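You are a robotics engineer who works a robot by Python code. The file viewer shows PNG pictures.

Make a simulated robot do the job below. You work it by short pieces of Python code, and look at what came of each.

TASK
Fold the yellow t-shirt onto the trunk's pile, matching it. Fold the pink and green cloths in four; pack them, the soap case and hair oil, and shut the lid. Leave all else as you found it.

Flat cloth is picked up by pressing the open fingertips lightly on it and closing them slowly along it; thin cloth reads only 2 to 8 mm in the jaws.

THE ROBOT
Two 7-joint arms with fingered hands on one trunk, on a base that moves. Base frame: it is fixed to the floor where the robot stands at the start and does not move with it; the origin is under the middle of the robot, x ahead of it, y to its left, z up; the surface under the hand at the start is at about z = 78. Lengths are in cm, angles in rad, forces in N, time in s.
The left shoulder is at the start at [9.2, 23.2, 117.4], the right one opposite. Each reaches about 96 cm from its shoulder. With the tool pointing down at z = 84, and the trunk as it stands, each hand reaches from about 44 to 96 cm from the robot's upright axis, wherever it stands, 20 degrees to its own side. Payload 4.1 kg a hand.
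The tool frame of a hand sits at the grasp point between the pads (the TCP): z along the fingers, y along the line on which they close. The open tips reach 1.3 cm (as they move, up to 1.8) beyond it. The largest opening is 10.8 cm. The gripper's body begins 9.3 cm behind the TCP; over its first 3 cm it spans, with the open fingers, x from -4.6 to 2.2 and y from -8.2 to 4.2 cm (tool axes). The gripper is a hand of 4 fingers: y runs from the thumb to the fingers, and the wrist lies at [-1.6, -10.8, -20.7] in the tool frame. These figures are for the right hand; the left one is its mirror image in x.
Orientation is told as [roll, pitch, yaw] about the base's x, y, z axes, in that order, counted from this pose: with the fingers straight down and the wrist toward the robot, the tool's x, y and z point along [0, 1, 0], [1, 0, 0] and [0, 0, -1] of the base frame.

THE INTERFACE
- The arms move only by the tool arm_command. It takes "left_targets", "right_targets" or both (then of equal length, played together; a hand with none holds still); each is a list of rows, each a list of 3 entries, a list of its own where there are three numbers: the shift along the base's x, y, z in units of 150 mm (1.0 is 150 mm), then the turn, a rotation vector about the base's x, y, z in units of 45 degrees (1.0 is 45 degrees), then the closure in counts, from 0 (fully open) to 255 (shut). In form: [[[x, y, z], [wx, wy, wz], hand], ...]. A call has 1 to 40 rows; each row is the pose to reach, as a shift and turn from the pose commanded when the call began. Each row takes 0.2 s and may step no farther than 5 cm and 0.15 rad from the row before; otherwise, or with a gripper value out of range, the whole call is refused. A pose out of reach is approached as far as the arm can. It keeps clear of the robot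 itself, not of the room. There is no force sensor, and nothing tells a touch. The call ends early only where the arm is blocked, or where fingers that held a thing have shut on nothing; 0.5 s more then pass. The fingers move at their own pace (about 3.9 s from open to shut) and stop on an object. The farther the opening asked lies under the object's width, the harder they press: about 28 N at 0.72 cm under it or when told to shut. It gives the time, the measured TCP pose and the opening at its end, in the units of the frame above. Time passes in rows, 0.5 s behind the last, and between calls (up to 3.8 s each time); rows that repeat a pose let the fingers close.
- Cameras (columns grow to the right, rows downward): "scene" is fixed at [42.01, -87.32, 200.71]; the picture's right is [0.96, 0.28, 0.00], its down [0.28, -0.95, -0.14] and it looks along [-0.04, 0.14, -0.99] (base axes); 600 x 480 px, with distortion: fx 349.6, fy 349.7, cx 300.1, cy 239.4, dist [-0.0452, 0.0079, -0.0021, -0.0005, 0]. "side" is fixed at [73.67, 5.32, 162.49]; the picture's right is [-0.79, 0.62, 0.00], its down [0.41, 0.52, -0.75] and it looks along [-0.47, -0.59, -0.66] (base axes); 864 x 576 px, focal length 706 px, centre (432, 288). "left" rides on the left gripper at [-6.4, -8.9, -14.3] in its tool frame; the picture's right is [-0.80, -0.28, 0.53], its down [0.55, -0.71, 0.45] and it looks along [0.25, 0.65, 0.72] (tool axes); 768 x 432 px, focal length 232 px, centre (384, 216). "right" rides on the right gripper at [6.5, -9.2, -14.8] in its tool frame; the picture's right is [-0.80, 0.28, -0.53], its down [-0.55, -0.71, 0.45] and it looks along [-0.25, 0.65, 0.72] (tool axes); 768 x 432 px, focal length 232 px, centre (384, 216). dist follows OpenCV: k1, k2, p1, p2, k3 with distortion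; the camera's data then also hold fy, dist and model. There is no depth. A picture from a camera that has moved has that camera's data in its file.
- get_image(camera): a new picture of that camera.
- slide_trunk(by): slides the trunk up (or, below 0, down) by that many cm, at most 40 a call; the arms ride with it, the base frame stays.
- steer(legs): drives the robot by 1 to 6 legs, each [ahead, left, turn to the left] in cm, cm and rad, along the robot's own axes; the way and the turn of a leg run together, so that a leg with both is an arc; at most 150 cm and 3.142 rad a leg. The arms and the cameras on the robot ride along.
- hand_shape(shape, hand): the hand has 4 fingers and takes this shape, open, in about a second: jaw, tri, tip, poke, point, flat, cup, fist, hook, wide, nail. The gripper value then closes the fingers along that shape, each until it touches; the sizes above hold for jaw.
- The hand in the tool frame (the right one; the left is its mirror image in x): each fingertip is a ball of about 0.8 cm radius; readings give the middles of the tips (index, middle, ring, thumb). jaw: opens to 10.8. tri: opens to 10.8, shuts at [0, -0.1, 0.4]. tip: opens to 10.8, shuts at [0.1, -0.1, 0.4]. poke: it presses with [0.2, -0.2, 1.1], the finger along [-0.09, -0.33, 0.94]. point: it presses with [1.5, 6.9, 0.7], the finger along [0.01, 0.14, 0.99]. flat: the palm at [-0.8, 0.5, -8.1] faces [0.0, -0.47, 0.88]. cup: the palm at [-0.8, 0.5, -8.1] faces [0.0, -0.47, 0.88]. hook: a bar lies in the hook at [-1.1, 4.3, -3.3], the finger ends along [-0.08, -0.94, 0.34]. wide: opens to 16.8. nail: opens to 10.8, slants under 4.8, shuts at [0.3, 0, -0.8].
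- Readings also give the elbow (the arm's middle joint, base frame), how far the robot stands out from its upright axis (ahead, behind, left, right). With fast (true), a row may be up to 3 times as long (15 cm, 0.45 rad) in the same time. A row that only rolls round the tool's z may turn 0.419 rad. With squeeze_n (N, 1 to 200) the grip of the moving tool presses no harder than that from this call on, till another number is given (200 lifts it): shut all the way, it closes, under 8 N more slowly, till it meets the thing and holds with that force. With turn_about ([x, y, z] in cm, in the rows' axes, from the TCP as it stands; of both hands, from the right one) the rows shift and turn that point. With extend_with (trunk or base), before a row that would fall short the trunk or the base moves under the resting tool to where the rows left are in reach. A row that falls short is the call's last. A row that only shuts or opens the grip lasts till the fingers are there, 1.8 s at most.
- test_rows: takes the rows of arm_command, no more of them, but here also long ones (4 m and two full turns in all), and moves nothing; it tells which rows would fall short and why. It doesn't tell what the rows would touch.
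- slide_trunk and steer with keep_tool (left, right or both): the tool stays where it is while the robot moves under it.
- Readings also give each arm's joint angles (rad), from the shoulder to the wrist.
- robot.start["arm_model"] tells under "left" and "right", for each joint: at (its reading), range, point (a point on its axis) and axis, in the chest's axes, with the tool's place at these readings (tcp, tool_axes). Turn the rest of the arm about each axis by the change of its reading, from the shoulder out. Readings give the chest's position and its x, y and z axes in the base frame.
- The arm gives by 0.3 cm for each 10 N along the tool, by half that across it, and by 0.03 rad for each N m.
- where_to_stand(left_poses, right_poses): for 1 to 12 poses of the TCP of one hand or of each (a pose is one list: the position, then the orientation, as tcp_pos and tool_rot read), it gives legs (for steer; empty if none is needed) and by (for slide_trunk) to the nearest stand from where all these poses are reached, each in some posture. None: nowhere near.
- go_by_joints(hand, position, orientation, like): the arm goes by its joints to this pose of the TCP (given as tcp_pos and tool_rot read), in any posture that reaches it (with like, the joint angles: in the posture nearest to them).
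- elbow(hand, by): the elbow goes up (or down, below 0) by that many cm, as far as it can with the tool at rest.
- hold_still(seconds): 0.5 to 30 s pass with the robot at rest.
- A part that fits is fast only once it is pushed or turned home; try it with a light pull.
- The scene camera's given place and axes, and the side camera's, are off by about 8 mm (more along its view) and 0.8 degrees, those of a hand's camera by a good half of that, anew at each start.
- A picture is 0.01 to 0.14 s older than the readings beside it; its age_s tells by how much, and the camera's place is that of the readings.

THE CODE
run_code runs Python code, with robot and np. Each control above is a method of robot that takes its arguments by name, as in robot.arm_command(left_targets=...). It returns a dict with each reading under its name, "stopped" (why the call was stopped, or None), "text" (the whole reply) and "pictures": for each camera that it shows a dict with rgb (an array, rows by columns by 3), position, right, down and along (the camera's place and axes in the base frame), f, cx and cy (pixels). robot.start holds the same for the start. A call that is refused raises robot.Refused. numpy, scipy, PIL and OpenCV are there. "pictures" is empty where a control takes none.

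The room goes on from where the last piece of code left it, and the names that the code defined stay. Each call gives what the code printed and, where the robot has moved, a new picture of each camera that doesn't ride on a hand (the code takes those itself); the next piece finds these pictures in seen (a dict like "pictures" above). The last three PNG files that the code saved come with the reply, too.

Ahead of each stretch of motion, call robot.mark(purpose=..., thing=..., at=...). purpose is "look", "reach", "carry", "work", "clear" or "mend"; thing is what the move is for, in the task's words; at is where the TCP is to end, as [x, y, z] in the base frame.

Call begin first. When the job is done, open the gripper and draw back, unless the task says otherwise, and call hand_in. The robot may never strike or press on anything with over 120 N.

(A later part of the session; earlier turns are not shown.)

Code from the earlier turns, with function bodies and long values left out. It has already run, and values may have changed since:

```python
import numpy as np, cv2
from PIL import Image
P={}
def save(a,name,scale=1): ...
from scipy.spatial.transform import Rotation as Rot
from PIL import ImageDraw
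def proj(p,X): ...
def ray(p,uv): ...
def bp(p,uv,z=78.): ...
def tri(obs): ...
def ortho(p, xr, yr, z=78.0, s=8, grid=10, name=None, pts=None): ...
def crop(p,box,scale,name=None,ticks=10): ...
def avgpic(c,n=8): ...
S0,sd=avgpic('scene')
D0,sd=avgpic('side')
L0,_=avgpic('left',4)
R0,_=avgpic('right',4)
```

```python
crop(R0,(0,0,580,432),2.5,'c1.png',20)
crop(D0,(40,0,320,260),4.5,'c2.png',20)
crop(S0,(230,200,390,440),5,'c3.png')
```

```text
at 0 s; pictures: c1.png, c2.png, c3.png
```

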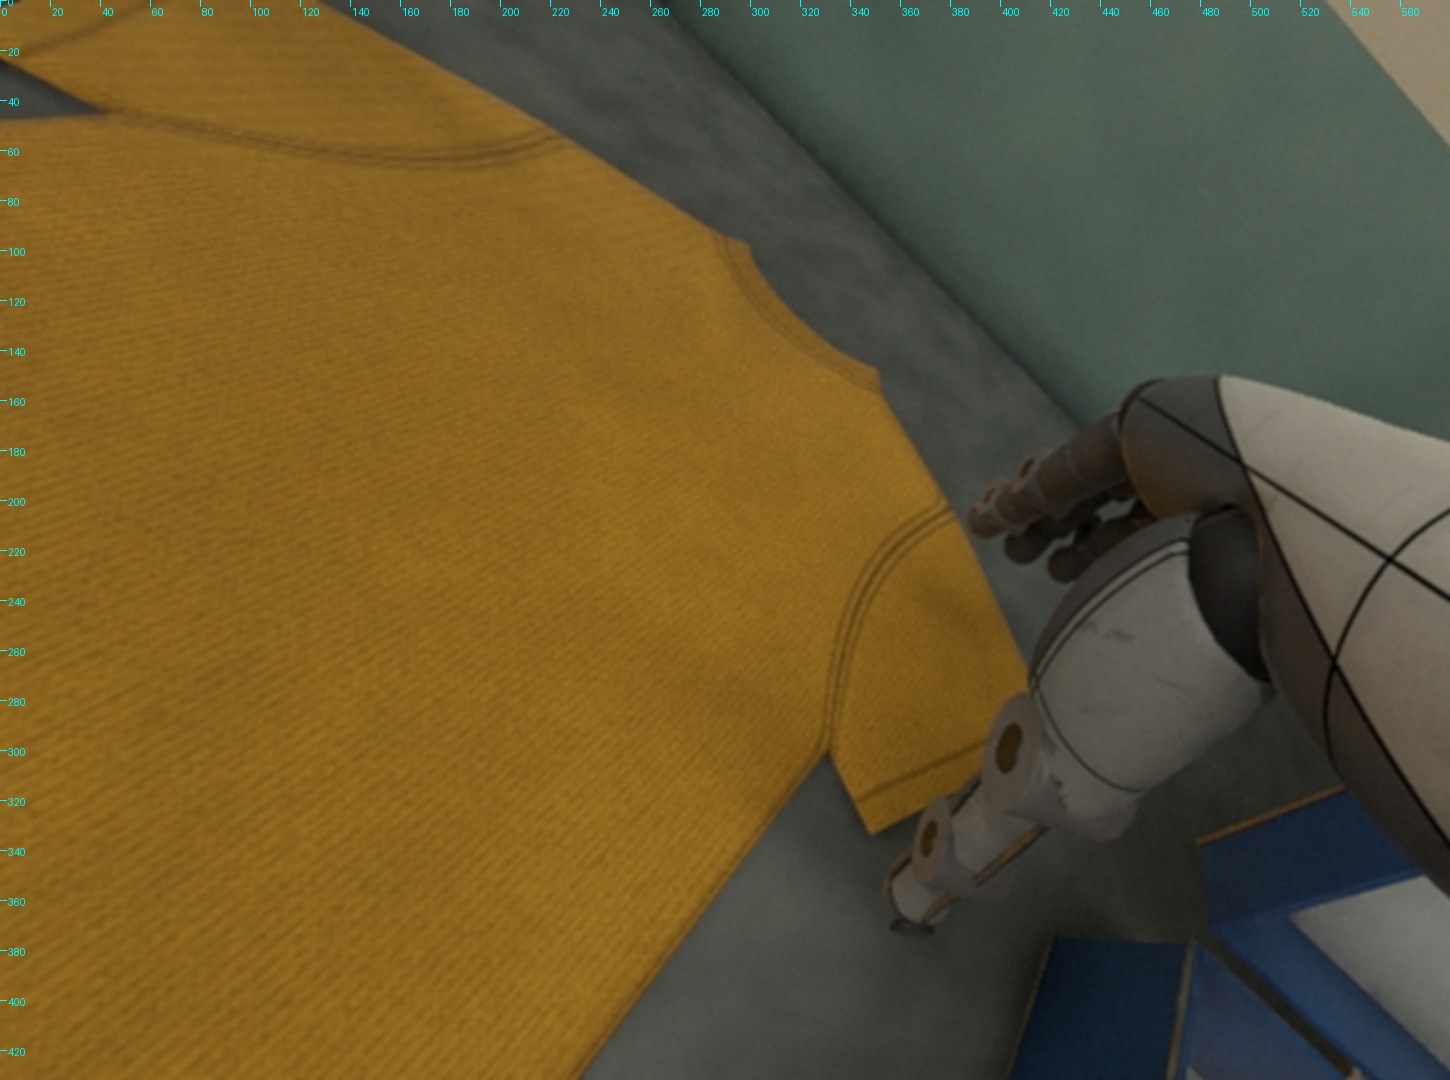

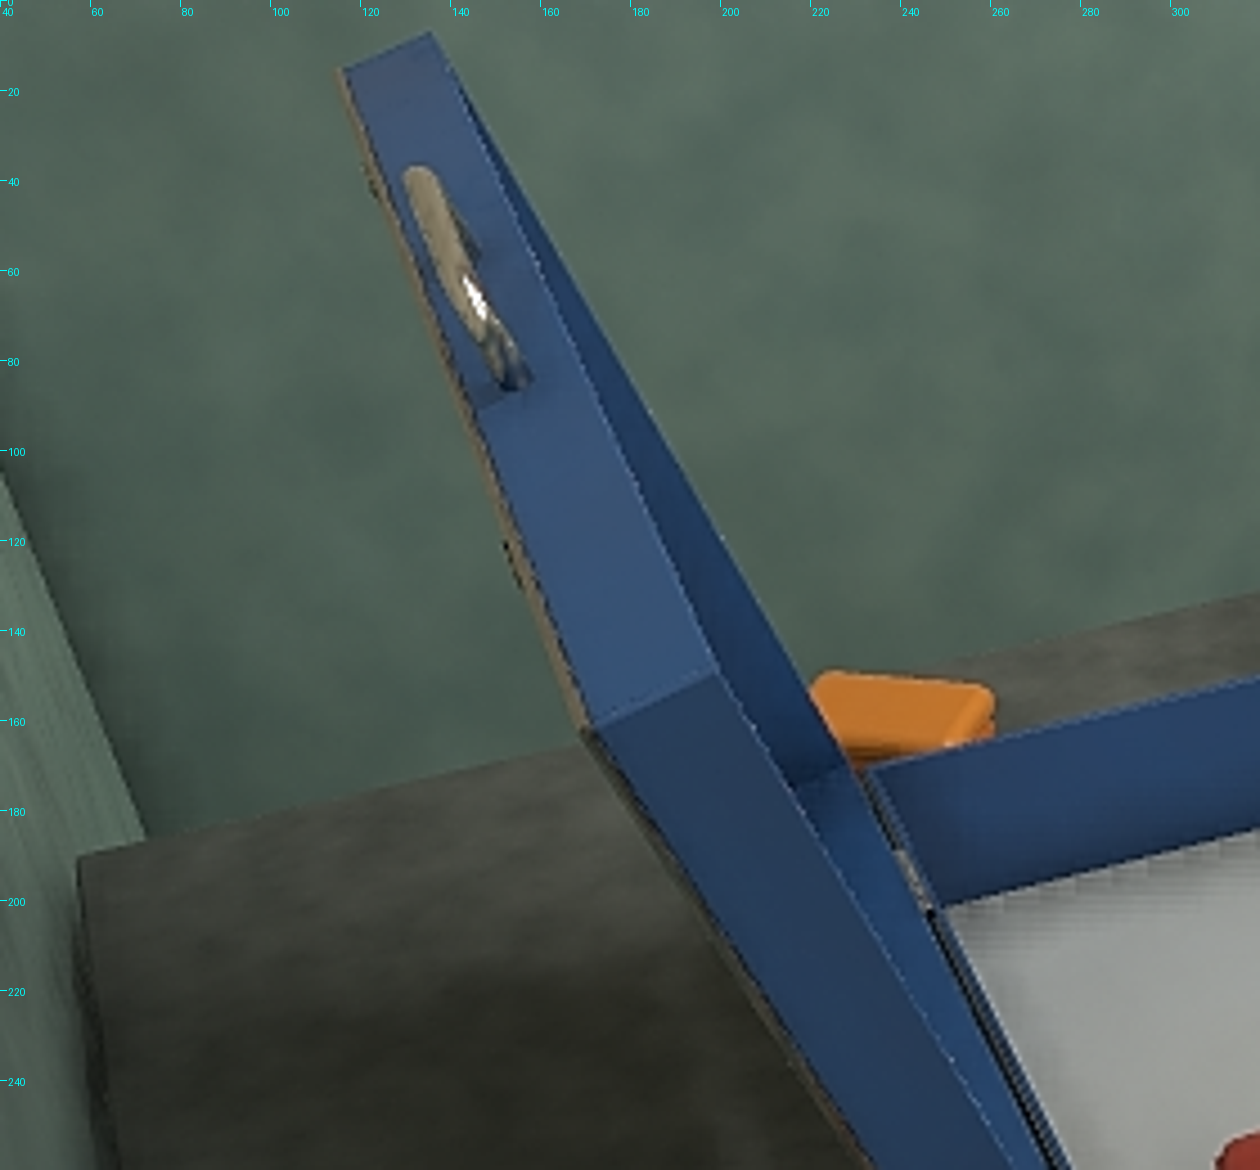

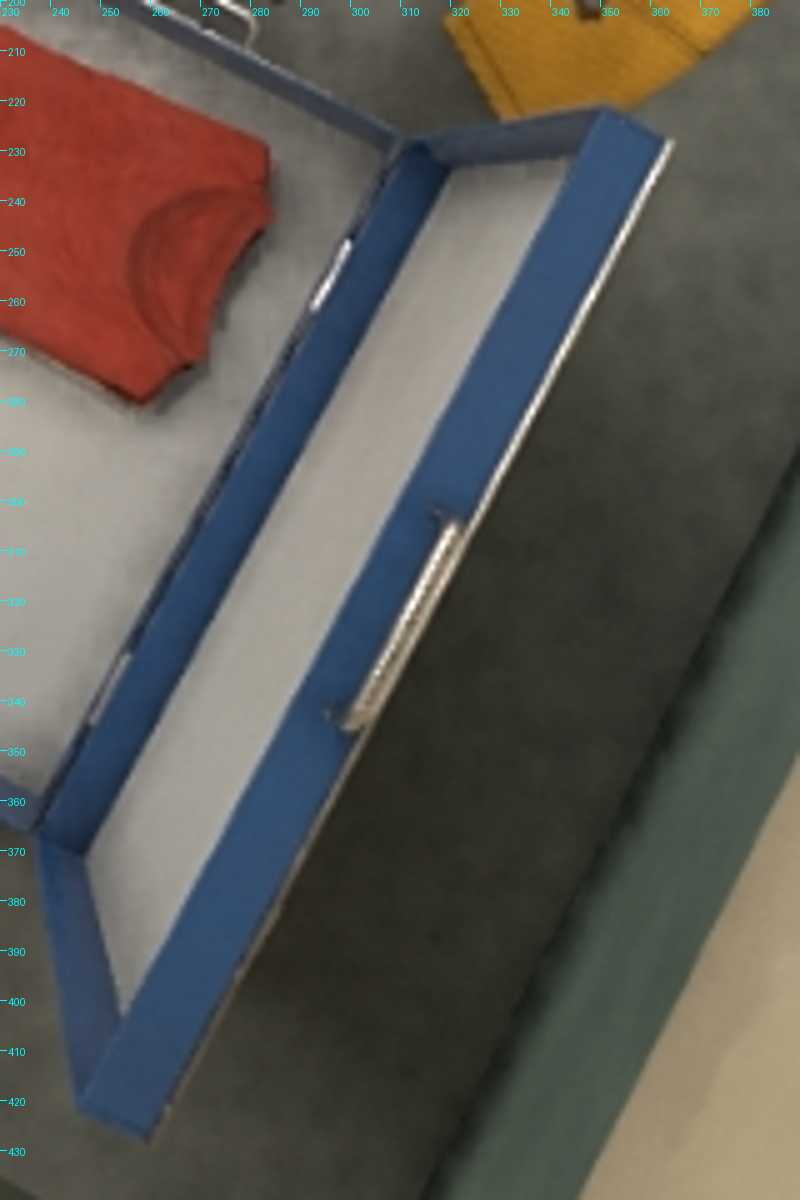

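```python
from scipy.optimize import least_squares
R00=np.array([[0,1,0],[1,0,0],[0,0,-1.]]).T
def toolR(rpy): return Rot.from_euler('xyz',rpy).as_matrix()@R00
def rpy_of(R): return Rot.from_matrix(R@R00.T).as_euler('xyz')
st=robot.start
def tips(st,h): return np.array(st[h+'_tcp_pos'])+np.array(st[h+'_fingertips'])@toolR(st[h+'_tool_rot']).T
OBS=[]
def add(p,c,d):
    for k,uv in d.items(): OBS.append((p,c,k,np.array(uv,float)))
add(S0,'scene',dict(A=(404,102),B=(372.4,103.3),C=(371.8,113.5),D=(407.3,139.3),E=(407.1,167.3),F=(393.8,193.6),G=(371.5,210.9),I=(318.7,204),J=(327.3,197.3),K=(302.9,79.8),gNR=(388.9,69.1),gFR=(452.2,102.5),gFL=(480,47.3),pNR=(315.1,33.5),pFR=(376.9,64.9),Li=(431.8,85.6),Lt=(396.9,72.2),
  tFL=(219.7,178.9),tBL=(310.5,227.2),tFR=(142.7,312.9),tBR=(236.4,366.9),lIL=(350.6,220.8),lOL=(364.8,228.4),lIR=(245.8,422),lOR=(260,428.4),cap=(135.3,362.6),TFR=(113.6,367.1),rC=(270.6,272.2),rS=(258.3,280.9)))
add(D0,'side',dict(F=(229.7,560),G=(245.3,484.7),H=(275,400),I=(350.3,406),J=(349.3,429),L=(520.7,365.7),K=(670,559.3),Ri=(303.7,410.3),Rt=(372.7,360),tFR=(390.8,134.3),tBR=(233.3,171),tFL=(509,268.3),lIR=(135.8,6.9),lOR=(114.9,15.3),lIL=(199.1,148.9),lOL=(169.1,162.4),cap=(341.3,109.3),TFR=(366,121.3),TBR=(57.1,190.4),rC=(308.8,275.3),rS=(311.3,255)))
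add(L0,'left',dict(A=(451.9,290.8),B=(545,381.5),C=(580,356.5),D=(531.9,202.3),E=(603.1,140),F=(741.2,82.3),gNR=(396.2,402.7),gNL=(256.5,409.6),Li=(380,207.7),Lm=(366.2,218),Lr=(350,223.8),Lt=(409.2,350.8)))
add(R0,'right',dict(C=(43.2,44.8),D=(224.8,54),E=(300,97.6),F=(351.2,147.6),G=(380.4,203.6),J=(331.6,300.8),I=(348.4,334.4),Ri=(394,208),Rm=(408.4,218.8),Rr=(425.6,226.4),Rt=(364.8,364.8),tBL=(476.8,376.8)))
KNOWN={}
for h,c in (('left','L'),('right','R')):
    for n,t in zip('imrt',tips(st,h)): KNOWN[c+n]=t
PLANE={k:0.5 for k in 'ABCDEFGHIJKL'}; PLANE.update(gNR=.2,gFR=.2,gFL=.2,gNL=.2,pNR=.2,pFR=.2,TFR=0,TBR=0)
SAMEZ=[['tFL','tBL','tFR','tBR'],['lIL','lIR'],['lOL','lOR']]
CAMS=['scene','side','left','right']
def corr(p,d):
    q=dict(p); M=np.stack([p['right'],p['down'],p['along']],1)
    U,_,Vt=np.linalg.svd(M); M=U@Vt
    q['position']=p['position']+M@d[:3]; M2=M@Rot.from_rotvec(d[3:]).as_matrix()
    q['right'],q['down'],q['along']=M2.T
    return q
def BA(verbose=True):
    names=sorted({o[2] for o in OBS})
    X0=[]
    for n in names:
        ob=[(o[0],o[3]) for o in OBS if o[2]==n]
        X0.append(KNOWN[n] if n in KNOWN else (bp(*ob[0]) if (n in PLANE or len(ob)<2) else tri(ob)[0]))
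    x0=np.r_[np.zeros(24),78.,np.ravel(X0)]
    def res(x):
        d={c:x[6*i:6*i+6] for i,c in enumerate(CAMS)}; zt=x[24]; X=dict(zip(names,x[25:].reshape(-1,3)))
        r=[]; cc={}
        for p,c,k,uv in OBS:
            if id(p) not in cc: cc[id(p)]=corr(p,d[c])
            sg={'scene':.6,'side':1.0,'left':1.2,'right':1.2}[c]*(2 if k in KNOWN else 1)
            r+=list((proj(cc[id(p)],X[k])[0]-uv)/sg)
        for c in CAMS:
            s=1 if c in('scene','side') else .55
            r+=list(d[c][:3]/(np.array([.5,.5,.9])*s))+list(d[c][3:]/(0.009*s))
        for k in names:
            if k in KNOWN: r+=list((X[k]-KNOWN[k])/.1)
            if k in PLANE: r.append((X[k][2]-zt-PLANE[k])/.15)
        for g in SAMEZ:
            for k in g[1:]: r.append((X[k][2]-X[g[0]][2])/.1)
        r.append((zt-78)/1.)
        return np.array(r)
    s=least_squares(res,x0,loss='soft_l1')
    x=s.x; d={c:x[6*i:6*i+6] for i,c in enumerate(CAMS)}; X=dict(zip(names,x[25:].reshape(-1,3)))
    cov=np.linalg.pinv(s.jac.T@s.jac)
    if verbose:
        print('cost',s.cost,'zt',x[24],'+-',cov[24,24]**.5)
        for c in CAMS: print(c,d[c][:3].round(2),np.degrees(d[c][3:]).round(2))
        for p,c,k,uv in OBS:
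            e=proj(corr(p,d[c]),X[k])[0]-uv
            if np.linalg.norm(e)>2: print(' res',c,k,e.round(1))
    return d,X,x[24]
DC,X,ZT=BA()
np.set_printoptions(suppress=True,precision=2,linewidth=160)
for k,v in X.items(): print(k,v)
```

```text
cost 17.038169490010493 zt 77.68305168746662 +- 0.26871526275320723
scene [ 0.12  0.15 -0.24] [-0.14  0.26  0.89]
side [ 0.02 -0.39  0.16] [-0.36 -0.09  0.2 ]
left [-0.4  -0.07 -1.28] [-0.09 -0.04  0.1 ]
right [-0.03 -0.3   0.31] [0.06 0.02 0.45]
 res side Rt [ 1.6 -1.9]
 res left Lt [-0.3 -3. ]
 res right Rt [ 0.  -3.7]
A [61.92 -9.84 78.18]
B [ 50.8  -13.65  78.2 ]
C [ 51.52 -17.46  78.13]
D [ 66.6  -23.96  78.17]
E [ 68.94 -34.6   78.14]
F [ 66.32 -45.67  78.2 ]
G [ 59.75 -54.21  78.22]
H [ 49.19 -65.07  78.18]
I [ 40.92 -56.71  78.26]
J [ 43.25 -53.45  78.16]
K [ 22.79 -11.21  78.18]
L [ 14.73 -46.73  78.18]
Li [67.49 -9.97 92.22]
Lm [67.58 -8.19 92.17]
Lr [67.67 -6.36 92.61]
Lt [55.2  -8.37 92.5 ]
Ri [ 49.87 -52.49  88.68]
Rm [ 49.87 -54.41  88.68]
Rr [ 49.86 -56.26  89.1 ]
Rt [ 37.47 -54.13  88.94]
TBR [  57.58 -146.79   77.68]
TFR [ -12.33 -130.57   77.68]
cap [  -1.89 -124.08   86.9 ]
gFL [86.42 21.7  77.88]
gFR [80.14 -4.62 77.88]
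gNL [60.1  27.95 77.88]
gNR [53.7   2.23 77.88]
lIL [ 49.75 -69.16 120.39]
lIR [  38.53 -118.79  120.41]
lOL [ 53.41 -69.84 119.6 ]
lOR [  41.94 -119.58  119.62]
pFR [48.71  2.75 77.88]
pNR [22.19  9.47 77.88]
rC [ 31.17 -84.73  80.72]
rS [ 28.09 -88.72  81.37]
tBL [ 40.66 -66.95  86.21]
tBR [  29.28 -116.65   86.21]
tFL [  6.42 -59.11  86.21]
tFR [  -4.72 -108.7    86.21]
at 0 s; pictures: none, as the robot has not moved
```

```python
TH=np.radians(-12.9)
RT=Rot.from_euler('z',TH).as_matrix()
def T(p): return np.array(p,float)@RT      # base -> table
def B(p): return np.array(p,float)@RT.T    # table -> base
for k,v in X.items(): print(k,T(v))
def cam(c,n=3):
    p,_=avgpic(c,n); return corr(p,DC[c])
def tp(p):
    q=dict(p)
    for k in ('position','right','down','along'): q[k]=T(p[k])
    return q
Sc=tp(corr(S0,DC['scene'])); Dc=tp(corr(D0,DC['side']))
ortho(Sc,(10,95),(-70,55),z=78.1,s=11,grid=5,name='c1.png')
ortho(Sc,(10,75),(-135,-45),z=81,s=14,grid=5,name='c2.png')
print(T(st['left_tcp_pos']),T(st['right_tcp_pos']),T(st['right_elbow']))
```

```text
A [62.55  4.23 78.18]
B [52.57 -1.97 78.2 ]
C [54.12 -5.52 78.13]
D [70.27 -8.49 78.17]
E [ 74.93 -18.34  78.14]
F [ 74.84 -29.71  78.2 ]
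G [ 70.35 -39.51  78.22]
H [ 62.47 -52.45  78.18]
I [ 52.55 -46.14  78.26]
J [ 54.09 -42.45  78.16]
K [24.71 -5.84 78.18]
L [ 24.79 -42.26  78.18]
Li [68.01  5.35 92.22]
Lm [67.7   7.1  92.17]
Lr [67.38  8.91 92.61]
Lt [55.68  4.17 92.5 ]
Ri [ 60.33 -40.03  88.68]
Rm [ 60.76 -41.91  88.68]
Rr [ 61.16 -43.71  89.1 ]
Rt [ 48.61 -44.4   88.94]
TBR [  88.9  -130.23   77.68]
TFR [  17.13 -130.03   77.68]
cap [  25.86 -121.37   86.9 ]
gFL [79.39 40.44 77.88]
gFR [79.14 13.39 77.88]
gNL [52.35 40.66 77.88]
gNR [51.84 14.16 77.88]
lIL [ 63.93 -56.31 120.39]
lIR [  64.08 -107.19  120.41]
lOL [ 67.66 -56.16 119.6 ]
lOR [  67.58 -107.2   119.62]
pFR [46.87 13.56 77.88]
pNR [19.52 14.19 77.88]
rC [ 49.3  -75.63  80.72]
rS [ 47.18 -80.21  81.37]
tBL [ 54.58 -56.18  86.21]
tBR [  54.58 -107.17   86.21]
tFL [ 19.46 -56.19  86.21]
tFR [  19.67 -107.01   86.21]
[61.92  4.87 92.62] [ 54.48 -42.31  89.11] [ 21.71 -44.17  85.4 ]
at 0 s; pictures: c1.png, c2.png
```

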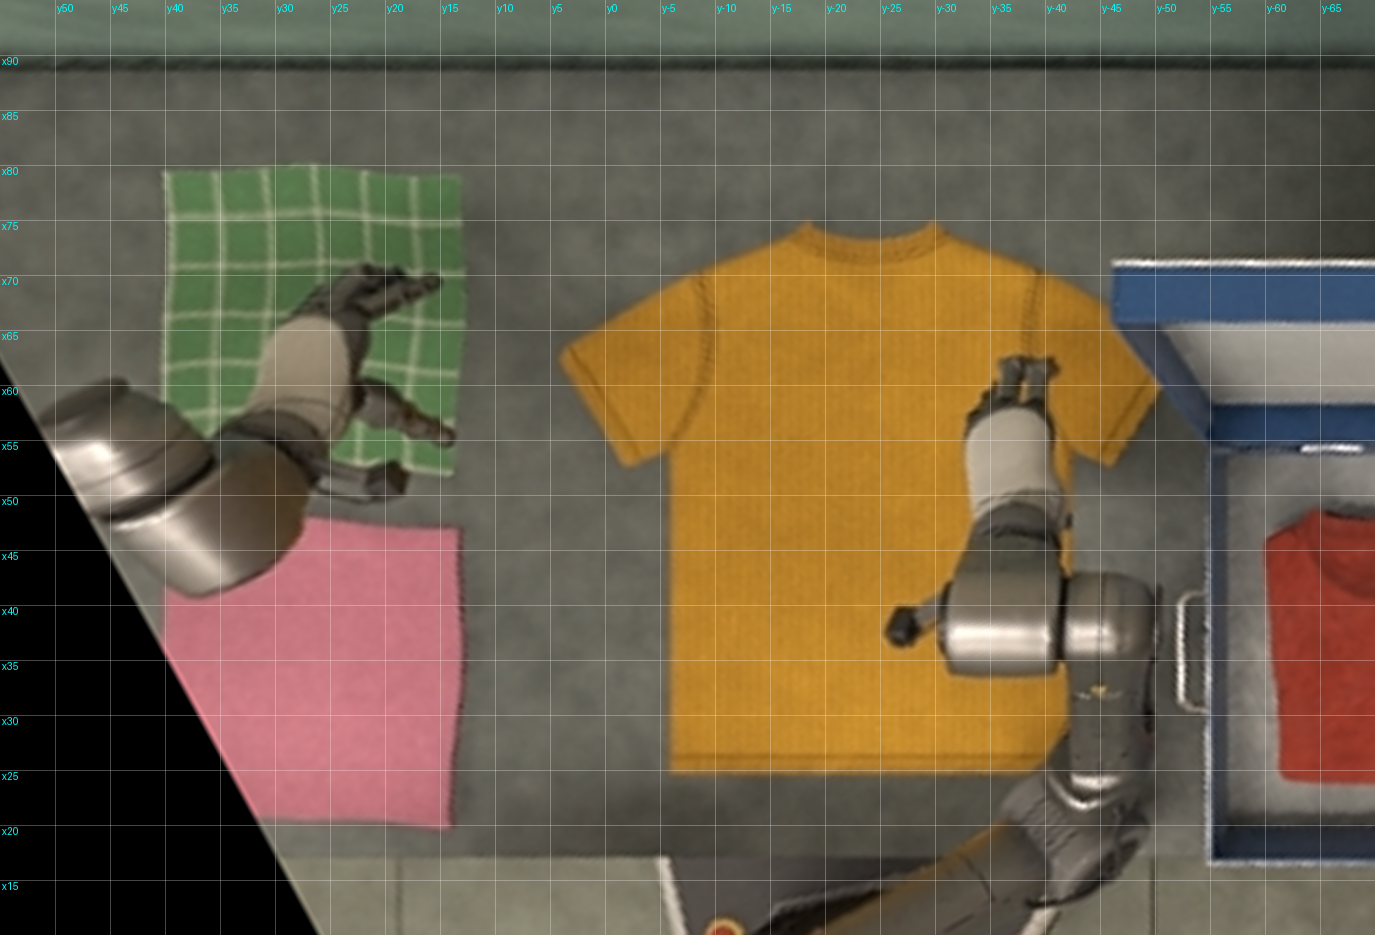

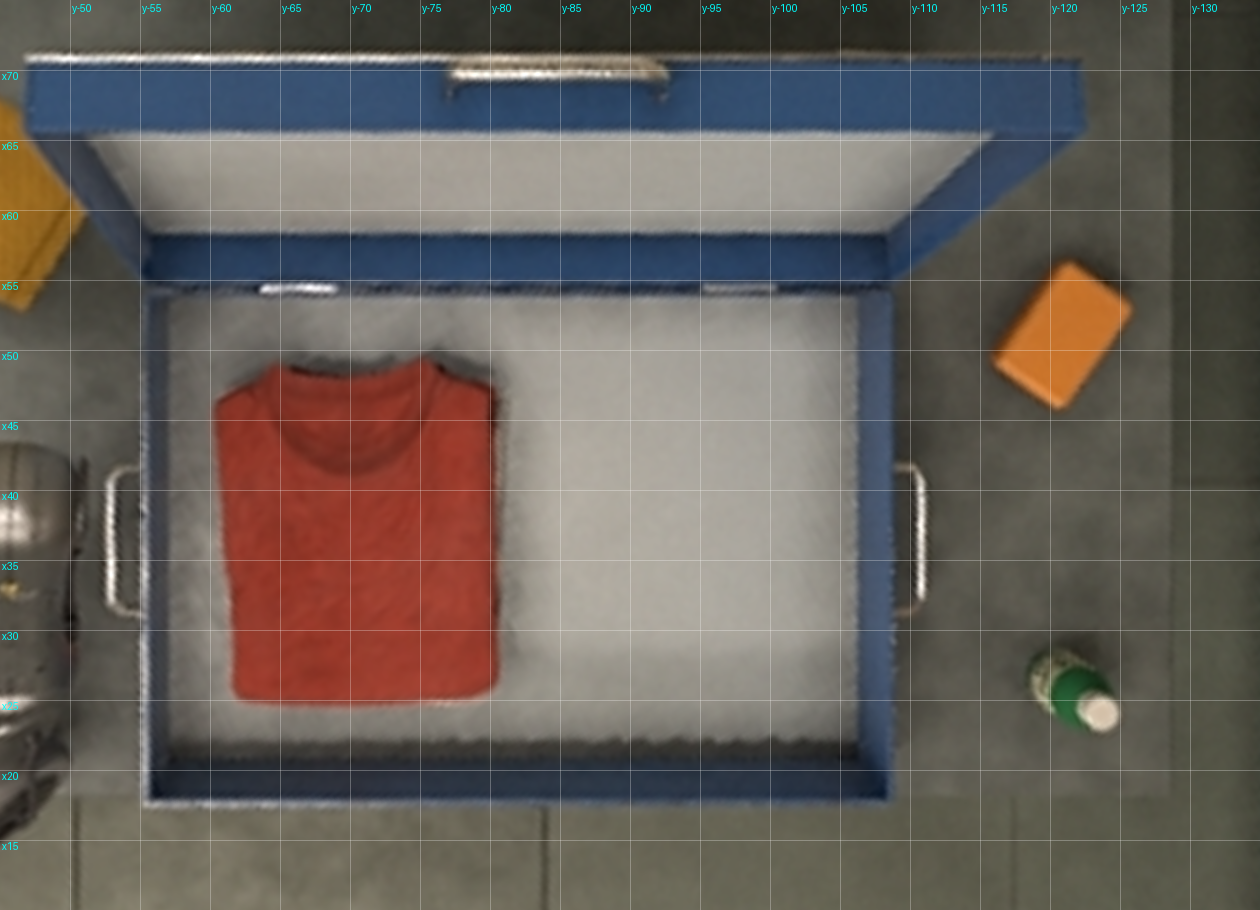

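```python
AM=robot.start['arm_model']
def rotm(a,t):
    K=np.array([[0,-a[2],a[1]],[a[2],0,-a[0]],[-a[1],a[0],0]]); return np.eye(3)+np.sin(t)*K+(1-np.cos(t))*K@K
MD={}
for h in AM:
    m=AM[h]; ax=np.array(m['axis']); ax/=np.linalg.norm(ax,axis=1)[:,None]
    Rt=np.array(m['tool_axes']).T; U,_,Vt=np.linalg.svd(Rt)
    MD[h]=dict(at=np.array(m['at']),rg=np.array(m['range']),pt=np.array(m['point']),ax=ax,tcp=np.array(m['tcp']),R=U@Vt)
def fk(h,q):
    m=MD[h]; R=np.eye(3); t=np.zeros(3); pts=[];axs=[]
    for i in range(7):
        pts.append(R@m['pt'][i]+t); axs.append(R@m['ax'][i])
        Ri=rotm(m['ax'][i],q[i]-m['at'][i]); t=t+R@(m['pt'][i]-Ri@m['pt'][i]); R=R@Ri
    return R@m['tcp']+t,R@m['R'],np.array(pts),np.array(axs)
def Rz(a): return rotm([0,0,1],np.radians(a))
def Rx(a): return rotm([1,0,0],np.radians(a))
def Ry(a): return rotm([0,1,0],np.radians(a))
def HR(yaw,ru=0,rv=0): return Rx(ru)@Ry(rv)@Rz(yaw)@R00   # hand rotation in table axes
def ik(h,stand,p,R,q0,it=60,mid=0.05):
    # stand=(u,v,heading deg,chest z) in table axes
    C=Rz(stand[2]); c=np.array([stand[0],stand[1],stand[3]])+C@np.array([.5,-.47,0])
    pc=C.T@(np.array(p)-c); Rc=C.T@R; q=np.array(q0,float); rg=MD[h]['rg']
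    for k in range(it):
        t,Rq,pts,axs=fk(h,q)
        e=np.r_[pc-t,20*Rot.from_matrix(Rc@Rq.T).as_rotvec()]
        if np.linalg.norm(e)<.02 and k>2: break
        J=np.r_[np.cross(axs,t-pts).T,20*axs.T]
        Ji=J.T@np.linalg.inv(J@J.T+1.0*np.eye(6))
        s=(q-rg.mean(1))/((rg[:,1]-rg[:,0])/2)
        dq=Ji@e+(np.eye(7)-Ji@J)@(-mid*s**5)
        dq*=min(1,.2/np.abs(dq).max()); q=np.clip(q+dq,rg[:,0]+.02,rg[:,1]-.02)
    t,Rq,pts,axs=fk(h,q)
    err=np.linalg.norm(np.r_[pc-t,20*Rot.from_matrix(Rc@Rq.T).as_rotvec()])
    return q,err,pts@C.T+c
def iktrack(h,stand,poses,q0,verbose=True,n=6):
    q=np.array(q0); C=Rz(stand[2]); c=np.array([stand[0],stand[1],stand[3]])+C@np.array([.5,-.47,0])
    t,Rq,_,_=fk(h,q); p0=C@t+c; R0_=C@Rq; out=[]
    for p,R in poses:
        rv=Rot.from_matrix(R@R0_.T).as_rotvec()
        for s in np.linspace(0,1,n+1)[1:]:
            q,e,pts=ik(h,stand,p0+(np.array(p)-p0)*s,Rot.from_rotvec(rv*s).as_matrix()@R0_,q)
        p0=np.array(p,float); R0_=R; rg=MD[h]['rg']
        mg=np.minimum(q-rg[:,0],rg[:,1]-q).min()
        out.append((q,e,mg,pts))
        if verbose: print(h,p0,'err %.2f margin %.2f'%(e,mg),'q',q,'elbow',pts[3].round(0))
    return out
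qL=st['left_joint angles']; qR=st['right_joint angles']
for stand in [(-8,-24,0,122),(-8,-22,-20,122),(-6,-28,-10,125)]:
    print(stand)
    iktrack('left',stand,[((61,-50,79.3),HR(-90)),((61,-34,92),HR(-90)),((61,-17,80),HR(-90))],qL)
    iktrack('right',stand,[((28,-41,79.3),HR(90)),((28,-34,85),HR(90)),((28,-26,80),HR(90))],qR)
print(robot.where_to_stand(left_poses=[list(B((61,-50,79.3)))+list(rpy_of(RT@HR(-90))),list(B((61,-17,80)))+list(rpy_of(RT@HR(-90)))],right_poses=[list(B((28,-41,79.3)))+list(rpy_of(RT@HR(90))),list(B((28,-26,80)))+list(rpy_of(RT@HR(90)))]))
```

```text
(-8, -24, 0, 122)
left [ 61.  -50.   79.3] err 58.15 margin 0.02 q [ 1.57 -0.16 -2.53  0.4   1.42  1.35 -2.98] elbow [ 35. -18. 116.]
left [ 61. -34.  92.] err 54.89 margin 0.02 q [ 1.63  0.15 -2.55  0.4   1.38  1.99 -2.98] elbow [ 39.  -8. 122.]
left [ 61. -17.  80.] err 58.62 margin 0.02 q [ 1.37  0.31 -2.55  0.4   1.42  1.99 -2.98] elbow [ 38.   1. 114.]
right [ 28.  -41.   79.3] err 0.00 margin 0.31 q [-0.02  0.43 -0.09  2.04 -2.05  1.7   2.01] elbow [  1. -64.  87.]
right [ 28. -34.  85.] err 0.00 margin 0.31 q [ 0.16  0.45 -0.27  2.15 -2.05  1.69  2.34] elbow [  9. -64.  88.]
right [ 28. -26.  80.] err 0.00 margin 0.47 q [ 0.2   0.36 -0.5   2.03 -2.21  1.53  2.39] elbow [ 10. -60.  87.]
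(-8, -22, -20, 122)
left [ 61.  -50.   79.3] err 31.76 margin 0.02 q [ 1.21  0.1  -1.    0.08 -1.22  0.94 -2.98] elbow [ 40. -21. 109.]
left [ 61. -34.  92.] err 20.21 margin 0.02 q [ 1.    0.69 -0.78  1.12 -1.56  1.16 -2.98] elbow [ 44.   2. 110.]
left [ 61. -17.  80.] err 28.64 margin 0.02 q [ 0.67  0.78 -0.54  1.02 -1.56  1.2  -2.98] elbow [ 38.  11. 103.]
right [ 28.  -41.   79.3] err 0.00 margin 0.27 q [ 0.28  0.32 -0.38  1.8  -2.07  1.73  1.94] elbow [  0. -62.  88.]
right [ 28. -34.  85.] err 0.00 margin 0.33 q [ 0.44  0.31 -0.56  1.9  -2.02  1.68  2.24] elbow [  6. -62.  90.]
right [ 28. -26.  80.] err 0.00 margin 0.52 q [ 0.46  0.23 -0.77  1.79 -2.12  1.49  2.29] elbow [  7. -59.  89.]
(-6, -28, -10, 125)
left [ 61.  -50.   79.3] err 32.14 margin 0.02 q [ 1.22 -0.04 -1.14  0.08 -1.17  0.94 -2.98] elbow [ 38. -24. 112.]
left [ 61. -34.  92.] err 22.83 margin 0.02 q [ 1.02  0.55 -0.82  1.04 -1.56  1.18 -2.98] elbow [ 42.  -0. 111.]
left [ 61. -17.  80.] err 32.79 margin 0.02 q [ 0.78  0.62 -0.61  0.81 -1.55  1.23 -2.98] elbow [ 37.   6. 105.]
right [ 28.  -41.   79.3] err 0.00 margin 0.34 q [ 0.07  0.31 -0.33  1.94 -2.19  1.67  1.99] elbow [  1. -64.  89.]
right [ 28. -34.  85.] err 0.00 margin 0.34 q [ 0.24  0.28 -0.5   2.03 -2.19  1.67  2.29] elbow [  7. -64.  90.]
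right [ 28. -26.  80.] err 0.00 margin 0.52 q [ 0.27  0.2  -0.7   1.87 -2.31  1.48  2.33] elbow [  9. -60.  89.]
{'stopped': None, 'text': 'legs: [[0.0, -22.5, 0.0], [0.0, 0.0, -0.524]]\nby: 0.0', 'legs': [[0.0, -22.5, 0.0], [0.0, 0.0, -0.524]], 'by': 0.0, 'pictures': {}}
at 0 s; pictures: scene, side
```

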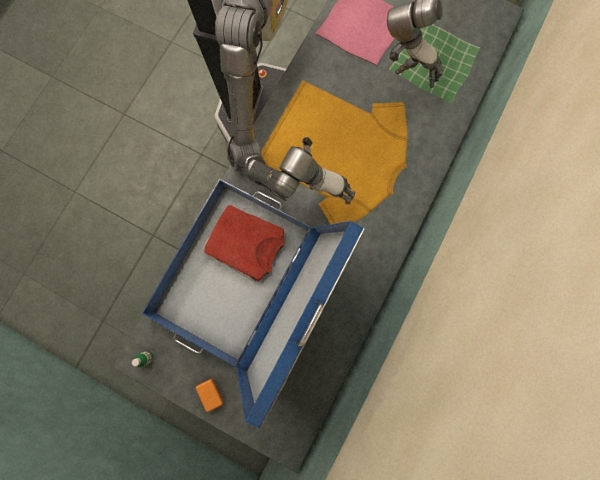

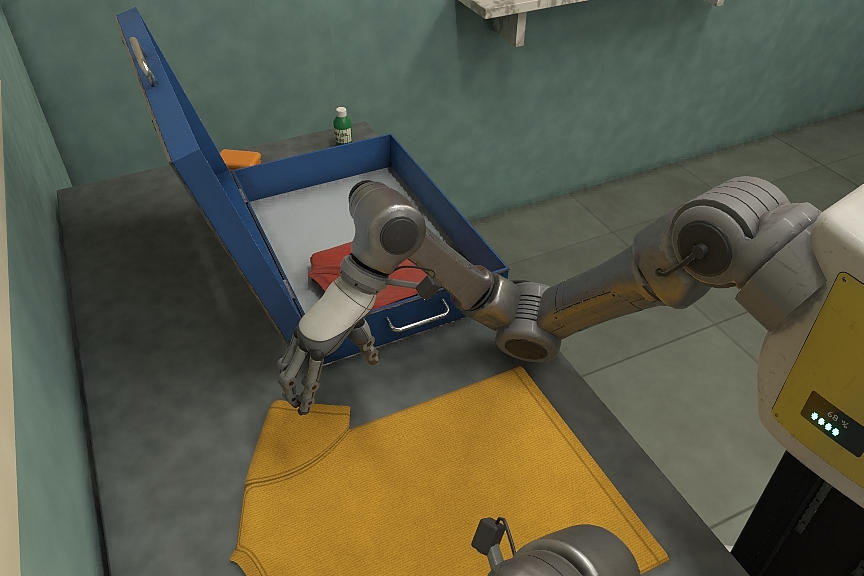

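```python
qN=[0.6,0.8,-0.6,1.6,0.9,-1.2,-0.8]
for stand in [(-8,-24,0,122),(-6,-24,0,125),(-8,-22,-20,122)]:
    print(stand)
    iktrack('left',stand,[((61,-50,79.3),HR(-90)),((61,-34,92),HR(-90)),((61,-17,80),HR(-90)),((28,-7,79.3),HR(-90)),((28,-22,80),HR(-90)),((72,-16,79.3),HR(-45)),((28,-16,82),HR(-45))],qN)
    iktrack('right',stand,[((28,-41,79.3),HR(90)),((28,-26,80),HR(90)),((61,2,79.3),HR(90)),((61,-31,79.3),HR(90)),((72,-32,79.3),HR(45)),((28,-32,82),HR(45))],qN)
```

```text
(-8, -24, 0, 122)
left [ 61.  -50.   79.3] err 3.34 margin 0.18 q [ 1.29 -0.23 -1.06  0.44  1.57 -0.89 -0.92] elbow [ 32. -19. 110.]
left [ 61. -34.  92.] err 0.00 margin 0.72 q [ 1.23  0.32 -1.    1.22  1.54 -1.13 -0.59] elbow [ 38.   1. 112.]
left [ 61. -17.  80.] err 0.00 margin 0.91 q [ 0.99  0.54 -0.98  1.25  1.6  -1.1  -0.91] elbow [ 34.  11. 106.]
left [28.  -7.  79.3] err 0.00 margin 0.10 q [ 0.39  1.14 -1.03  2.42  1.08 -0.87 -0.38] elbow [ 12.  33. 106.]
left [ 28. -22.  80.] err 0.00 margin 0.15 q [ 0.5   0.72 -1.14  2.36  0.8  -1.14 -0.07] elbow [19. 21. 96.]
left [ 72.  -16.   79.3] err 0.01 margin 0.78 q [ 0.99  0.38 -0.89  1.    1.08 -0.86 -0.16] elbow [ 34.   6. 105.]
left [ 28. -16.  82.] err 1.39 margin 0.02 q [ 0.24  0.75 -1.11  2.49  0.17 -1.34  0.64] elbow [10. 23. 93.]
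right [ 28.  -41.   79.3] err 0.00 margin 0.11 q [ 0.11  0.86 -0.62  2.41  1.1  -1.25 -0.55] elbow [  6. -76.  96.]
right [ 28. -26.  80.] err 0.00 margin 0.17 q [ 0.3   0.53 -0.9   2.35  0.8  -1.39 -0.27] elbow [ 13. -65.  90.]
right [61.   2.  79.3] err 3.33 margin 0.21 q [ 1.27 -0.2  -1.08  0.53  1.54 -0.86 -0.85] elbow [ 33. -30. 110.]
right [ 61.  -31.   79.3] err 0.00 margin 0.92 q [ 0.98  0.51 -0.97  1.23  1.59 -1.09 -0.92] elbow [ 33. -59. 106.]
right [ 72.  -32.   79.3] err 0.00 margin 0.81 q [ 1.03  0.41 -1.02  1.    1.16 -0.8  -0.11] elbow [ 35. -55. 106.]
right [ 28. -32.  82.] err 1.03 margin 0.02 q [ 0.33  0.79 -1.22  2.49  0.14 -1.31  0.75] elbow [ 12. -73.  95.]
(-6, -24, 0, 125)
left [ 61.  -50.   79.3] err 2.87 margin 0.18 q [ 1.23 -0.22 -1.11  0.49  1.55 -0.85 -0.89] elbow [ 34. -18. 111.]
left [ 61. -34.  92.] err 0.00 margin 0.74 q [ 1.18  0.34 -1.05  1.3   1.5  -1.08 -0.55] elbow [ 39.   2. 114.]
left [ 61. -17.  80.] err 0.00 margin 0.95 q [ 0.94  0.55 -1.02  1.3   1.58 -1.03 -0.9 ] elbow [ 34.  12. 108.]
left [28.  -7.  79.3] err 0.00 margin 0.12 q [ 0.34  1.13 -1.1   2.4   0.98 -0.82 -0.38] elbow [ 13.  32. 108.]
left [ 28. -22.  80.] err 0.00 margin 0.17 q [ 0.43  0.7  -1.19  2.34  0.72 -1.1  -0.1 ] elbow [18. 21. 98.]
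left [ 72.  -16.   79.3] err 0.00 margin 0.79 q [ 0.92  0.39 -0.9   1.05  1.02 -0.84 -0.13] elbow [ 35.   7. 105.]
left [ 28. -16.  82.] err 0.00 margin 0.04 q [ 0.11  0.7  -1.09  2.48  0.09 -1.3   0.54] elbow [ 7. 22. 94.]
right [ 28.  -41.   79.3] err 0.00 margin 0.13 q [ 0.04  0.85 -0.66  2.39  1.03 -1.21 -0.6 ] elbow [  5. -76.  99.]
right [ 28. -26.  80.] err 0.00 margin 0.19 q [ 0.21  0.51 -0.93  2.32  0.72 -1.36 -0.33] elbow [ 11. -64.  92.]
right [61.   2.  79.3] err 3.19 margin 0.08 q [ 1.3  -0.32 -1.04  0.25  1.63 -0.86 -1.05] elbow [ 32. -26. 113.]
right [ 61.  -31.   79.3] err 0.00 margin 0.93 q [ 0.93  0.53 -1.01  1.28  1.56 -1.03 -0.91] elbow [ 34. -60. 108.]
right [ 72.  -32.   79.3] err 0.00 margin 0.82 q [ 0.97  0.42 -1.03  1.06  1.1  -0.76 -0.06] elbow [ 35. -56. 107.]
right [ 28. -32.  82.] err 0.00 margin 0.04 q [ 0.21  0.75 -1.21  2.47  0.06 -1.26  0.68] elbow [ 10. -72.  96.]
(-8, -22, -20, 122)
left [ 61.  -50.   79.3] err 0.00 margin 0.58 q [ 0.96  0.17 -0.67  0.98  1.08 -1.09 -0.61] elbow [ 39. -15. 102.]
left [ 61. -34.  92.] err 0.00 margin 0.62 q [ 0.82  0.57 -0.53  1.61  1.22 -1.39 -0.42] elbow [ 41.   1. 103.]
left [ 61. -17.  80.] err 0.00 margin 0.75 q [ 0.51  0.78 -0.45  1.61  1.35 -1.25 -0.75] elbow [ 34.  13. 100.]
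left [28.  -7.  79.3] err 2.91 margin 0.02 q [-0.38  1.1  -0.37  2.49  0.98 -0.96 -0.44] elbow [ 10.  32. 105.]
left [ 28. -22.  80.] err 1.39 margin 0.02 q [ 0.19  0.95 -0.99  2.49  0.57 -1.06  0.11] elbow [25. 23. 98.]
left [ 72.  -16.   79.3] err 0.00 margin 1.08 q [ 0.65  0.83 -0.74  1.44  0.97 -0.86  0.13] elbow [ 38.  12. 103.]
left [ 28. -16.  82.] err 7.39 margin 0.02 q [-0.09  0.95 -0.99  2.49 -0.09 -1.29  0.85] elbow [16. 26. 97.]
right [ 28.  -41.   79.3] err 0.00 margin 0.33 q [ 0.45  0.61 -0.84  2.18  1.21 -1.39 -0.68] elbow [  2. -71.  94.]
right [ 28. -26.  80.] err 0.00 margin 0.37 q [ 0.54  0.33 -1.07  2.14  0.96 -1.39 -0.41] elbow [  9. -62.  91.]
right [61.   2.  79.3] err 16.31 margin 0.08 q [ 1.29 -0.32 -1.19  0.5   1.55 -0.82 -0.9 ] elbow [ 27. -37. 110.]
right [ 61.  -31.   79.3] err 1.20 margin 0.32 q [ 1.24 -0.08 -0.88  0.5   1.57 -1.22 -1.33] elbow [ 28. -47. 110.]
right [ 72.  -32.   79.3] err 4.48 margin 0.32 q [ 1.27 -0.08 -1.23  0.5   1.54 -0.67 -0.48] elbow [ 28. -46. 110.]
right [ 28. -32.  82.] err 0.00 margin 0.16 q [ 0.78  0.65 -1.51  2.35  0.34 -1.13  0.79] elbow [ 11. -73. 101.]
at 0 s; pictures: none, as the robot has not moved
```

```python
stand0=(0.0,0.2,12.9,124.1)
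def rf(stand,p): return np.r_[np.array(stand[:2])+ (Rz(stand[2])@np.array([p[0],p[1],0]))[:2],p[2]]
for h,q0,p,yaw in (('left',qL,(64,-15,96),-75),('right',qR,(33,-20,92),90)):
    pt=rf(stand0,p); q1,e,pts=ik(h,stand0,pt,HR(yaw+12.9),qN,200)
    print(h,pt,q1,e,pts[3])
    C=Rz(stand0[2]); c=np.array([stand0[0],stand0[1],stand0[3]])+C@np.array([.5,-.47,0])
    a=C@fk(h,q0)[0]+c
    for s in np.linspace(0,1,9):
        t,R,pts,_=fk(h,np.array(q0)*(1-s)+q1*s); t=C@t+c
        d=(pt-a); k=np.clip((t-a)@d/(d@d),0,1)
        print('  ',t.round(0),'elbow',(C@pts[3]+c).round(0),'wrist',(C@pts[5]+c).round(0),'dev %.0f'%np.linalg.norm(t-a-k*d))
for stand in [(-4,-24,0,124)]:
    iktrack('left',stand,[((61,-48,79.3),HR(-75)),((61,-34,92),HR(-75)),((61,-17,80),HR(-75)),((28,-8,79.3),HR(-90)),((28,-20,80),HR(-90))],qN)
    iktrack('right',stand,[((28,-40,79.3),HR(90)),((28,-28,80),HR(90))],qN)
```

```text
left [65.73 -0.13 96.  ] [ 0.99  0.12 -0.71  1.48  0.95 -1.38 -0.17] 0.0008278301025474706 [ 35.99  29.1  105.04]
   [ 62.   5. 102.] elbow [ 41.  35. 131.] wrist [ 51.   4. 123.] dev 0
   [ 54. -10. 105.] elbow [ 41.  34. 128.] wrist [ 49.   2. 124.] dev 16
   [ 50. -19. 116.] elbow [ 41.  34. 124.] wrist [ 50.   2. 126.] dev 30
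   [ 54. -21. 129.] elbow [ 41.  33. 121.] wrist [ 51.   2. 128.] dev 38
   [ 64. -16. 136.] elbow [ 41.  32. 117.] wrist [ 53.   3. 129.] dev 40
   [ 75.  -8. 132.] elbow [ 40.  32. 114.] wrist [ 56.   5. 128.] dev 35
   [ 80.  -1. 120.] elbow [ 39.  31. 111.] wrist [ 59.   7. 125.] dev 26
   [ 76.   1. 106.] elbow [ 38.  30. 108.] wrist [ 61.   9. 121.] dev 14
   [66. -0. 96.] elbow [ 36.  29. 105.] wrist [ 62.  10. 117.] dev 0
right [ 36.63 -11.93  92.  ] [ 0.1   1.08 -0.38  2.49  1.36 -1.28 -0.41] 7.166264981246834 [ 25.47 -52.73 105.6 ]
   [ 54. -42.  99.] elbow [ 22. -44.  95.] wrist [ 44. -46. 119.] dev 0
   [ 58. -31. 108.] elbow [ 23. -45.  96.] wrist [ 43. -42. 122.] dev 14
   [ 56. -21. 119.] elbow [ 23. -47.  97.] wrist [ 43. -40. 123.] dev 26
   [ 53. -17. 129.] elbow [ 24. -48.  98.] wrist [ 43. -38. 124.] dev 36
   [ 55. -18. 134.] elbow [ 24. -49. 100.] wrist [ 44. -36. 124.] dev 41
   [ 62. -19. 130.] elbow [ 25. -50. 101.] wrist [ 46. -34. 122.] dev 38
   [ 65. -16. 116.] elbow [ 25. -51. 103.] wrist [ 47. -31. 119.] dev 30
   [ 57. -13.  99.] elbow [ 25. -52. 104.] wrist [ 47. -28. 115.] dev 18
   [ 41. -15.  89.] elbow [ 25. -53. 106.] wrist [ 45. -25. 110.] dev 5
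left [ 61.  -48.   79.3] err 0.01 margin 0.23 q [ 1.02 -0.18 -0.82  0.82  0.92 -0.96 -0.43] elbow [ 34. -15. 104.]
left [ 61. -34.  92.] err 0.00 margin 0.61 q [ 0.93  0.21 -0.73  1.51  0.99 -1.32 -0.23] elbow [ 37.   0. 103.]
left [ 61. -17.  80.] err 0.00 margin 0.83 q [ 0.69  0.47 -0.7   1.53  1.12 -1.18 -0.54] elbow [31. 12. 99.]
left [28.  -8.  79.3] err 0.00 margin 0.06 q [ 0.04  0.91 -0.73  2.46  0.98 -1.16 -0.52] elbow [ 7. 29. 99.]
left [ 28. -20.  80.] err 0.00 margin 0.10 q [ 0.19  0.61 -0.94  2.42  0.73 -1.33 -0.29] elbow [12. 19. 92.]
right [ 28.  -40.   79.3] err 0.00 margin 0.06 q [ 0.01  0.85 -0.68  2.45  0.98 -1.23 -0.54] elbow [  6. -76.  97.]
right [ 28. -28.  80.] err 0.00 margin 0.10 q [ 0.16  0.56 -0.92  2.41  0.72 -1.37 -0.32] elbow [ 11. -66.  91.]
at 0 s; pictures: none, as the robot has not moved
```

```python
LAST={}
def upd(r,show=True):
    LAST.update({k:v for k,v in r.items() if k!='pictures'})
    if show: state()
    return r
def cur(h): return T(LAST[h+'_tcp_pos']), RT.T@toolR(LAST[h+'_tool_rot'])
def stand_now():
    x,y,a=LAST['robot x, y, heading']; p=T([x,y,0]); return (p[0],p[1],np.degrees(a-TH),LAST['chest position'][2])
def state():
    print('t',LAST['time'],'stopped',LAST['stopped'],'stand',np.array(stand_now()))
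    for h in('left','right'):
        p,R=cur(h); print(' ',h,p,'rpy',np.degrees(rpy_of(R)).round(1),'w',LAST[h+'_width'],'q',np.array(LAST[h+'_joint angles']),'elb',T(LAST[h+'_elbow']).round(0))
def mark(purpose,thing,at): robot.mark(purpose=purpose,thing=thing,at=[float(x) for x in B(at).round(1)])
def gbj(h,p,R,like):
    return upd(robot.go_by_joints(hand=h,position=[float(x) for x in B(p)],orientation=[float(x) for x in rpy_of(RT@R)],like=[float(x) for x in like]))
mark('reach','yellow t-shirt',(61,-48,79.5))
upd(robot.slide_trunk(by=9))
s0=stand_now()
pt=rf(s0,(64,-15,97)); q1,e,pts=ik('left',s0,pt,HR(-70+s0[2]),qN,200); print(q1,e)
try:
    r=gbj('left',pt,HR(-70+s0[2]),q1); print(r['text'])
except robot.Refused as ex: print('refused',ex)
```

```text
t 1.6 stopped None stand [ -0.15   0.2   13.01 124.09]
  left [ 61.93   4.89 101.53] rpy [ 0.1  0.1 12.8] w 10.75 q [ 1.66  0.46 -1.44  1.56 -2.09  1.35 -1.6 ] elb [ 41.  35. 131.]
  right [ 54.52 -42.37  98.  ] rpy [-0.   0.2 13. ] w 10.79 q [ 0.06  0.61  0.86  1.99 -2.28  1.84  2.8 ] elb [ 22. -44.  94.]
[ 0.99  0.11 -0.7   1.52  0.88 -1.4  -0.06] 0.0017743883066807923
t 6.5 stopped None stand [ -0.15   0.2   13.01 124.1 ]
  left [65.6  -0.01 97.01] rpy [  0.2   0.  -57. ] w 10.77 q [ 0.99  0.13 -0.72  1.55  0.89 -1.4  -0.04] elb [ 36.  30. 105.]
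  right [ 54.48 -42.31  98.11] rpy [-0.   0.2 13. ] w 10.79 q [ 0.06  0.61  0.86  1.99 -2.28  1.84  2.8 ] elb [ 22. -44.  94.]
time: 6.5
left_tcp_pos: [63.94, -14.65, 97.01]
left_tool_rot: [0.004, 0.0, -1.22]
left_width: 10.77
left_shape: jaw
left_fingertips: [[-0.87, 6.04, 0.39], [1.11, 6.13, 0.38], [2.75, 6.22, 0.01], [0.7, -6.16, 0.1]]
left_joint angles: [0.991, 0.129, -0.717, 1.546, 0.885, -1.395, -0.04]
left_elbow: [41.4, 21.0, 104.9]
right_tcp_pos: [43.66, -53.4, 98.11]
right_tool_rot: [0.0, 0.003, 0.002]
right_width: 10.79
right_shape: jaw
right_fingertips: [[0.91, 6.17, 0.42], [-1.03, 6.2, 0.42], [-2.88, 6.18, 0.01], [-0.69, -6.15, 0.17]]
right_joint angles: [0.058, 0.613, 0.859, 1.99, -2.283, 1.845, 2.798]
right_elbow: [11.2, -47.9, 94.4]
trunk travel left (down, up): [-74.8, 19.2]
robot x, y, heading: [-0.1, 0.23, 0.002]
stands out: [70.0, 29.0, 30.0, 66.0]
chest position: [0.42, -0.27, 124.1]
chest axes: [[1.0, 0.0, -0.0034], [0.0, 1.0, 0.0021], [0.0034, -0.0021, 1.0]]
at 6 s; pictures: scene, side
```

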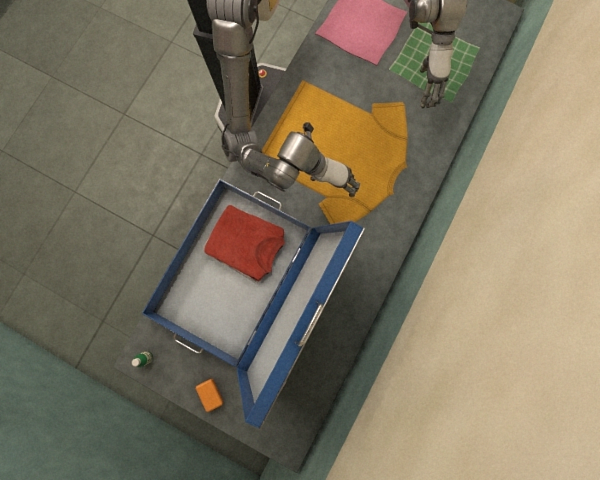

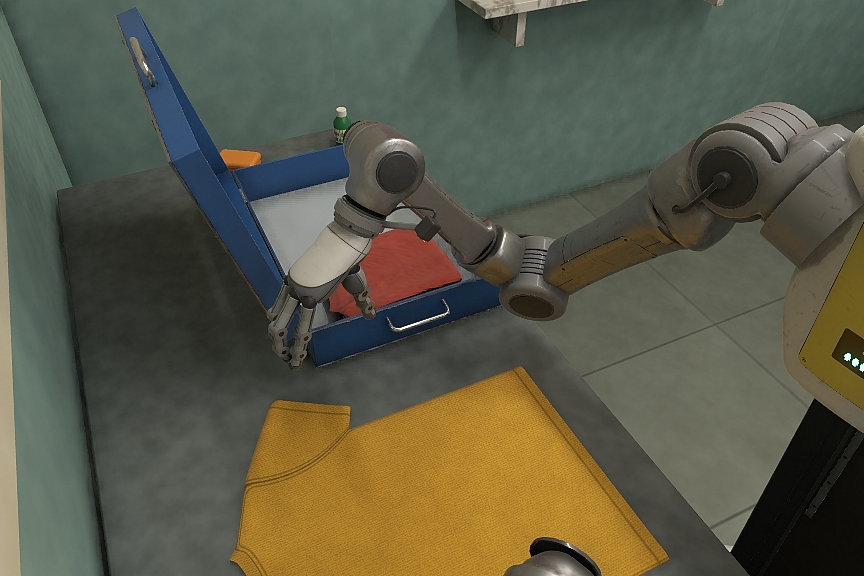

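```python
L1,_=avgpic('left',3); R1,_=avgpic('right',3); ST1=dict(LAST)
mark('reach','yellow t-shirt',(28,-40,79.5))
s0=stand_now()
pt=rf(s0,(39,-20,92)); q1,e,pts=ik('right',s0,pt,HR(90+s0[2]),qN,200); print(q1,e,pts[3])
r=gbj('right',pt,HR(90+s0[2]),q1)
L2,_=avgpic('left',3); R2,_=avgpic('right',3); ST2=dict(LAST)
def leg_to(u,v,hd):
    s=stand_now(); a=np.radians(hd-s[2]); d=Rz(-s[2])[:2,:2]@np.array([u-s[0],v-s[1]])
    if abs(a)>1e-4:
        V=np.array([[np.sin(a),-(1-np.cos(a))],[1-np.cos(a),np.sin(a)]])/a; d=np.linalg.solve(V,d)
    return [float(d[0]),float(d[1]),float(a)]
print(leg_to(-5,-24,0))
r=upd(robot.steer(legs=[leg_to(-5,-24,0)]))
L3,_=avgpic('left',3); R3,_=avgpic('right',3); ST3=dict(LAST)
save(L3['rgb'],'c1.png',1.8); save(R3['rgb'],'c2.png',1.8)
```

```text
[ 0.24  0.97 -0.38  2.49  1.42 -1.38 -0.46] 0.0019212287285865464 [ 29.42 -49.05 103.21]
t 12.2 stopped None stand [ -0.15   0.2   13.01 124.08]
  left [65.6  -0.01 97.01] rpy [  0.2   0.  -57. ] w 10.77 q [ 0.99  0.13 -0.72  1.55  0.89 -1.4  -0.04] elb [ 36.  30. 105.]
  right [ 42.39 -10.49  92.05] rpy [ -0.1   0.  102.7] w 10.79 q [ 0.25  1.   -0.4   2.51  1.41 -1.35 -0.43] elb [ 30. -50. 104.]
[-7.57899678342807, -23.546754319278236, -0.22714747350726852]
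t 14.6 stopped None stand [ -4.61 -24.62   0.01 124.08]
  left [ 59.   -39.03  96.97] rpy [ -0.1   0.2 -70. ] w 10.77 q [ 0.99  0.13 -0.72  1.54  0.89 -1.4  -0.04] elb [ 37.  -4. 105.]
  right [ 34.03 -44.01  92.05] rpy [-0.1  0.  89.7] w 10.79 q [ 0.25  0.99 -0.4   2.51  1.41 -1.35 -0.43] elb [ 13. -79. 104.]
at 15 s; pictures: scene, side, c1.png, c2.png
```

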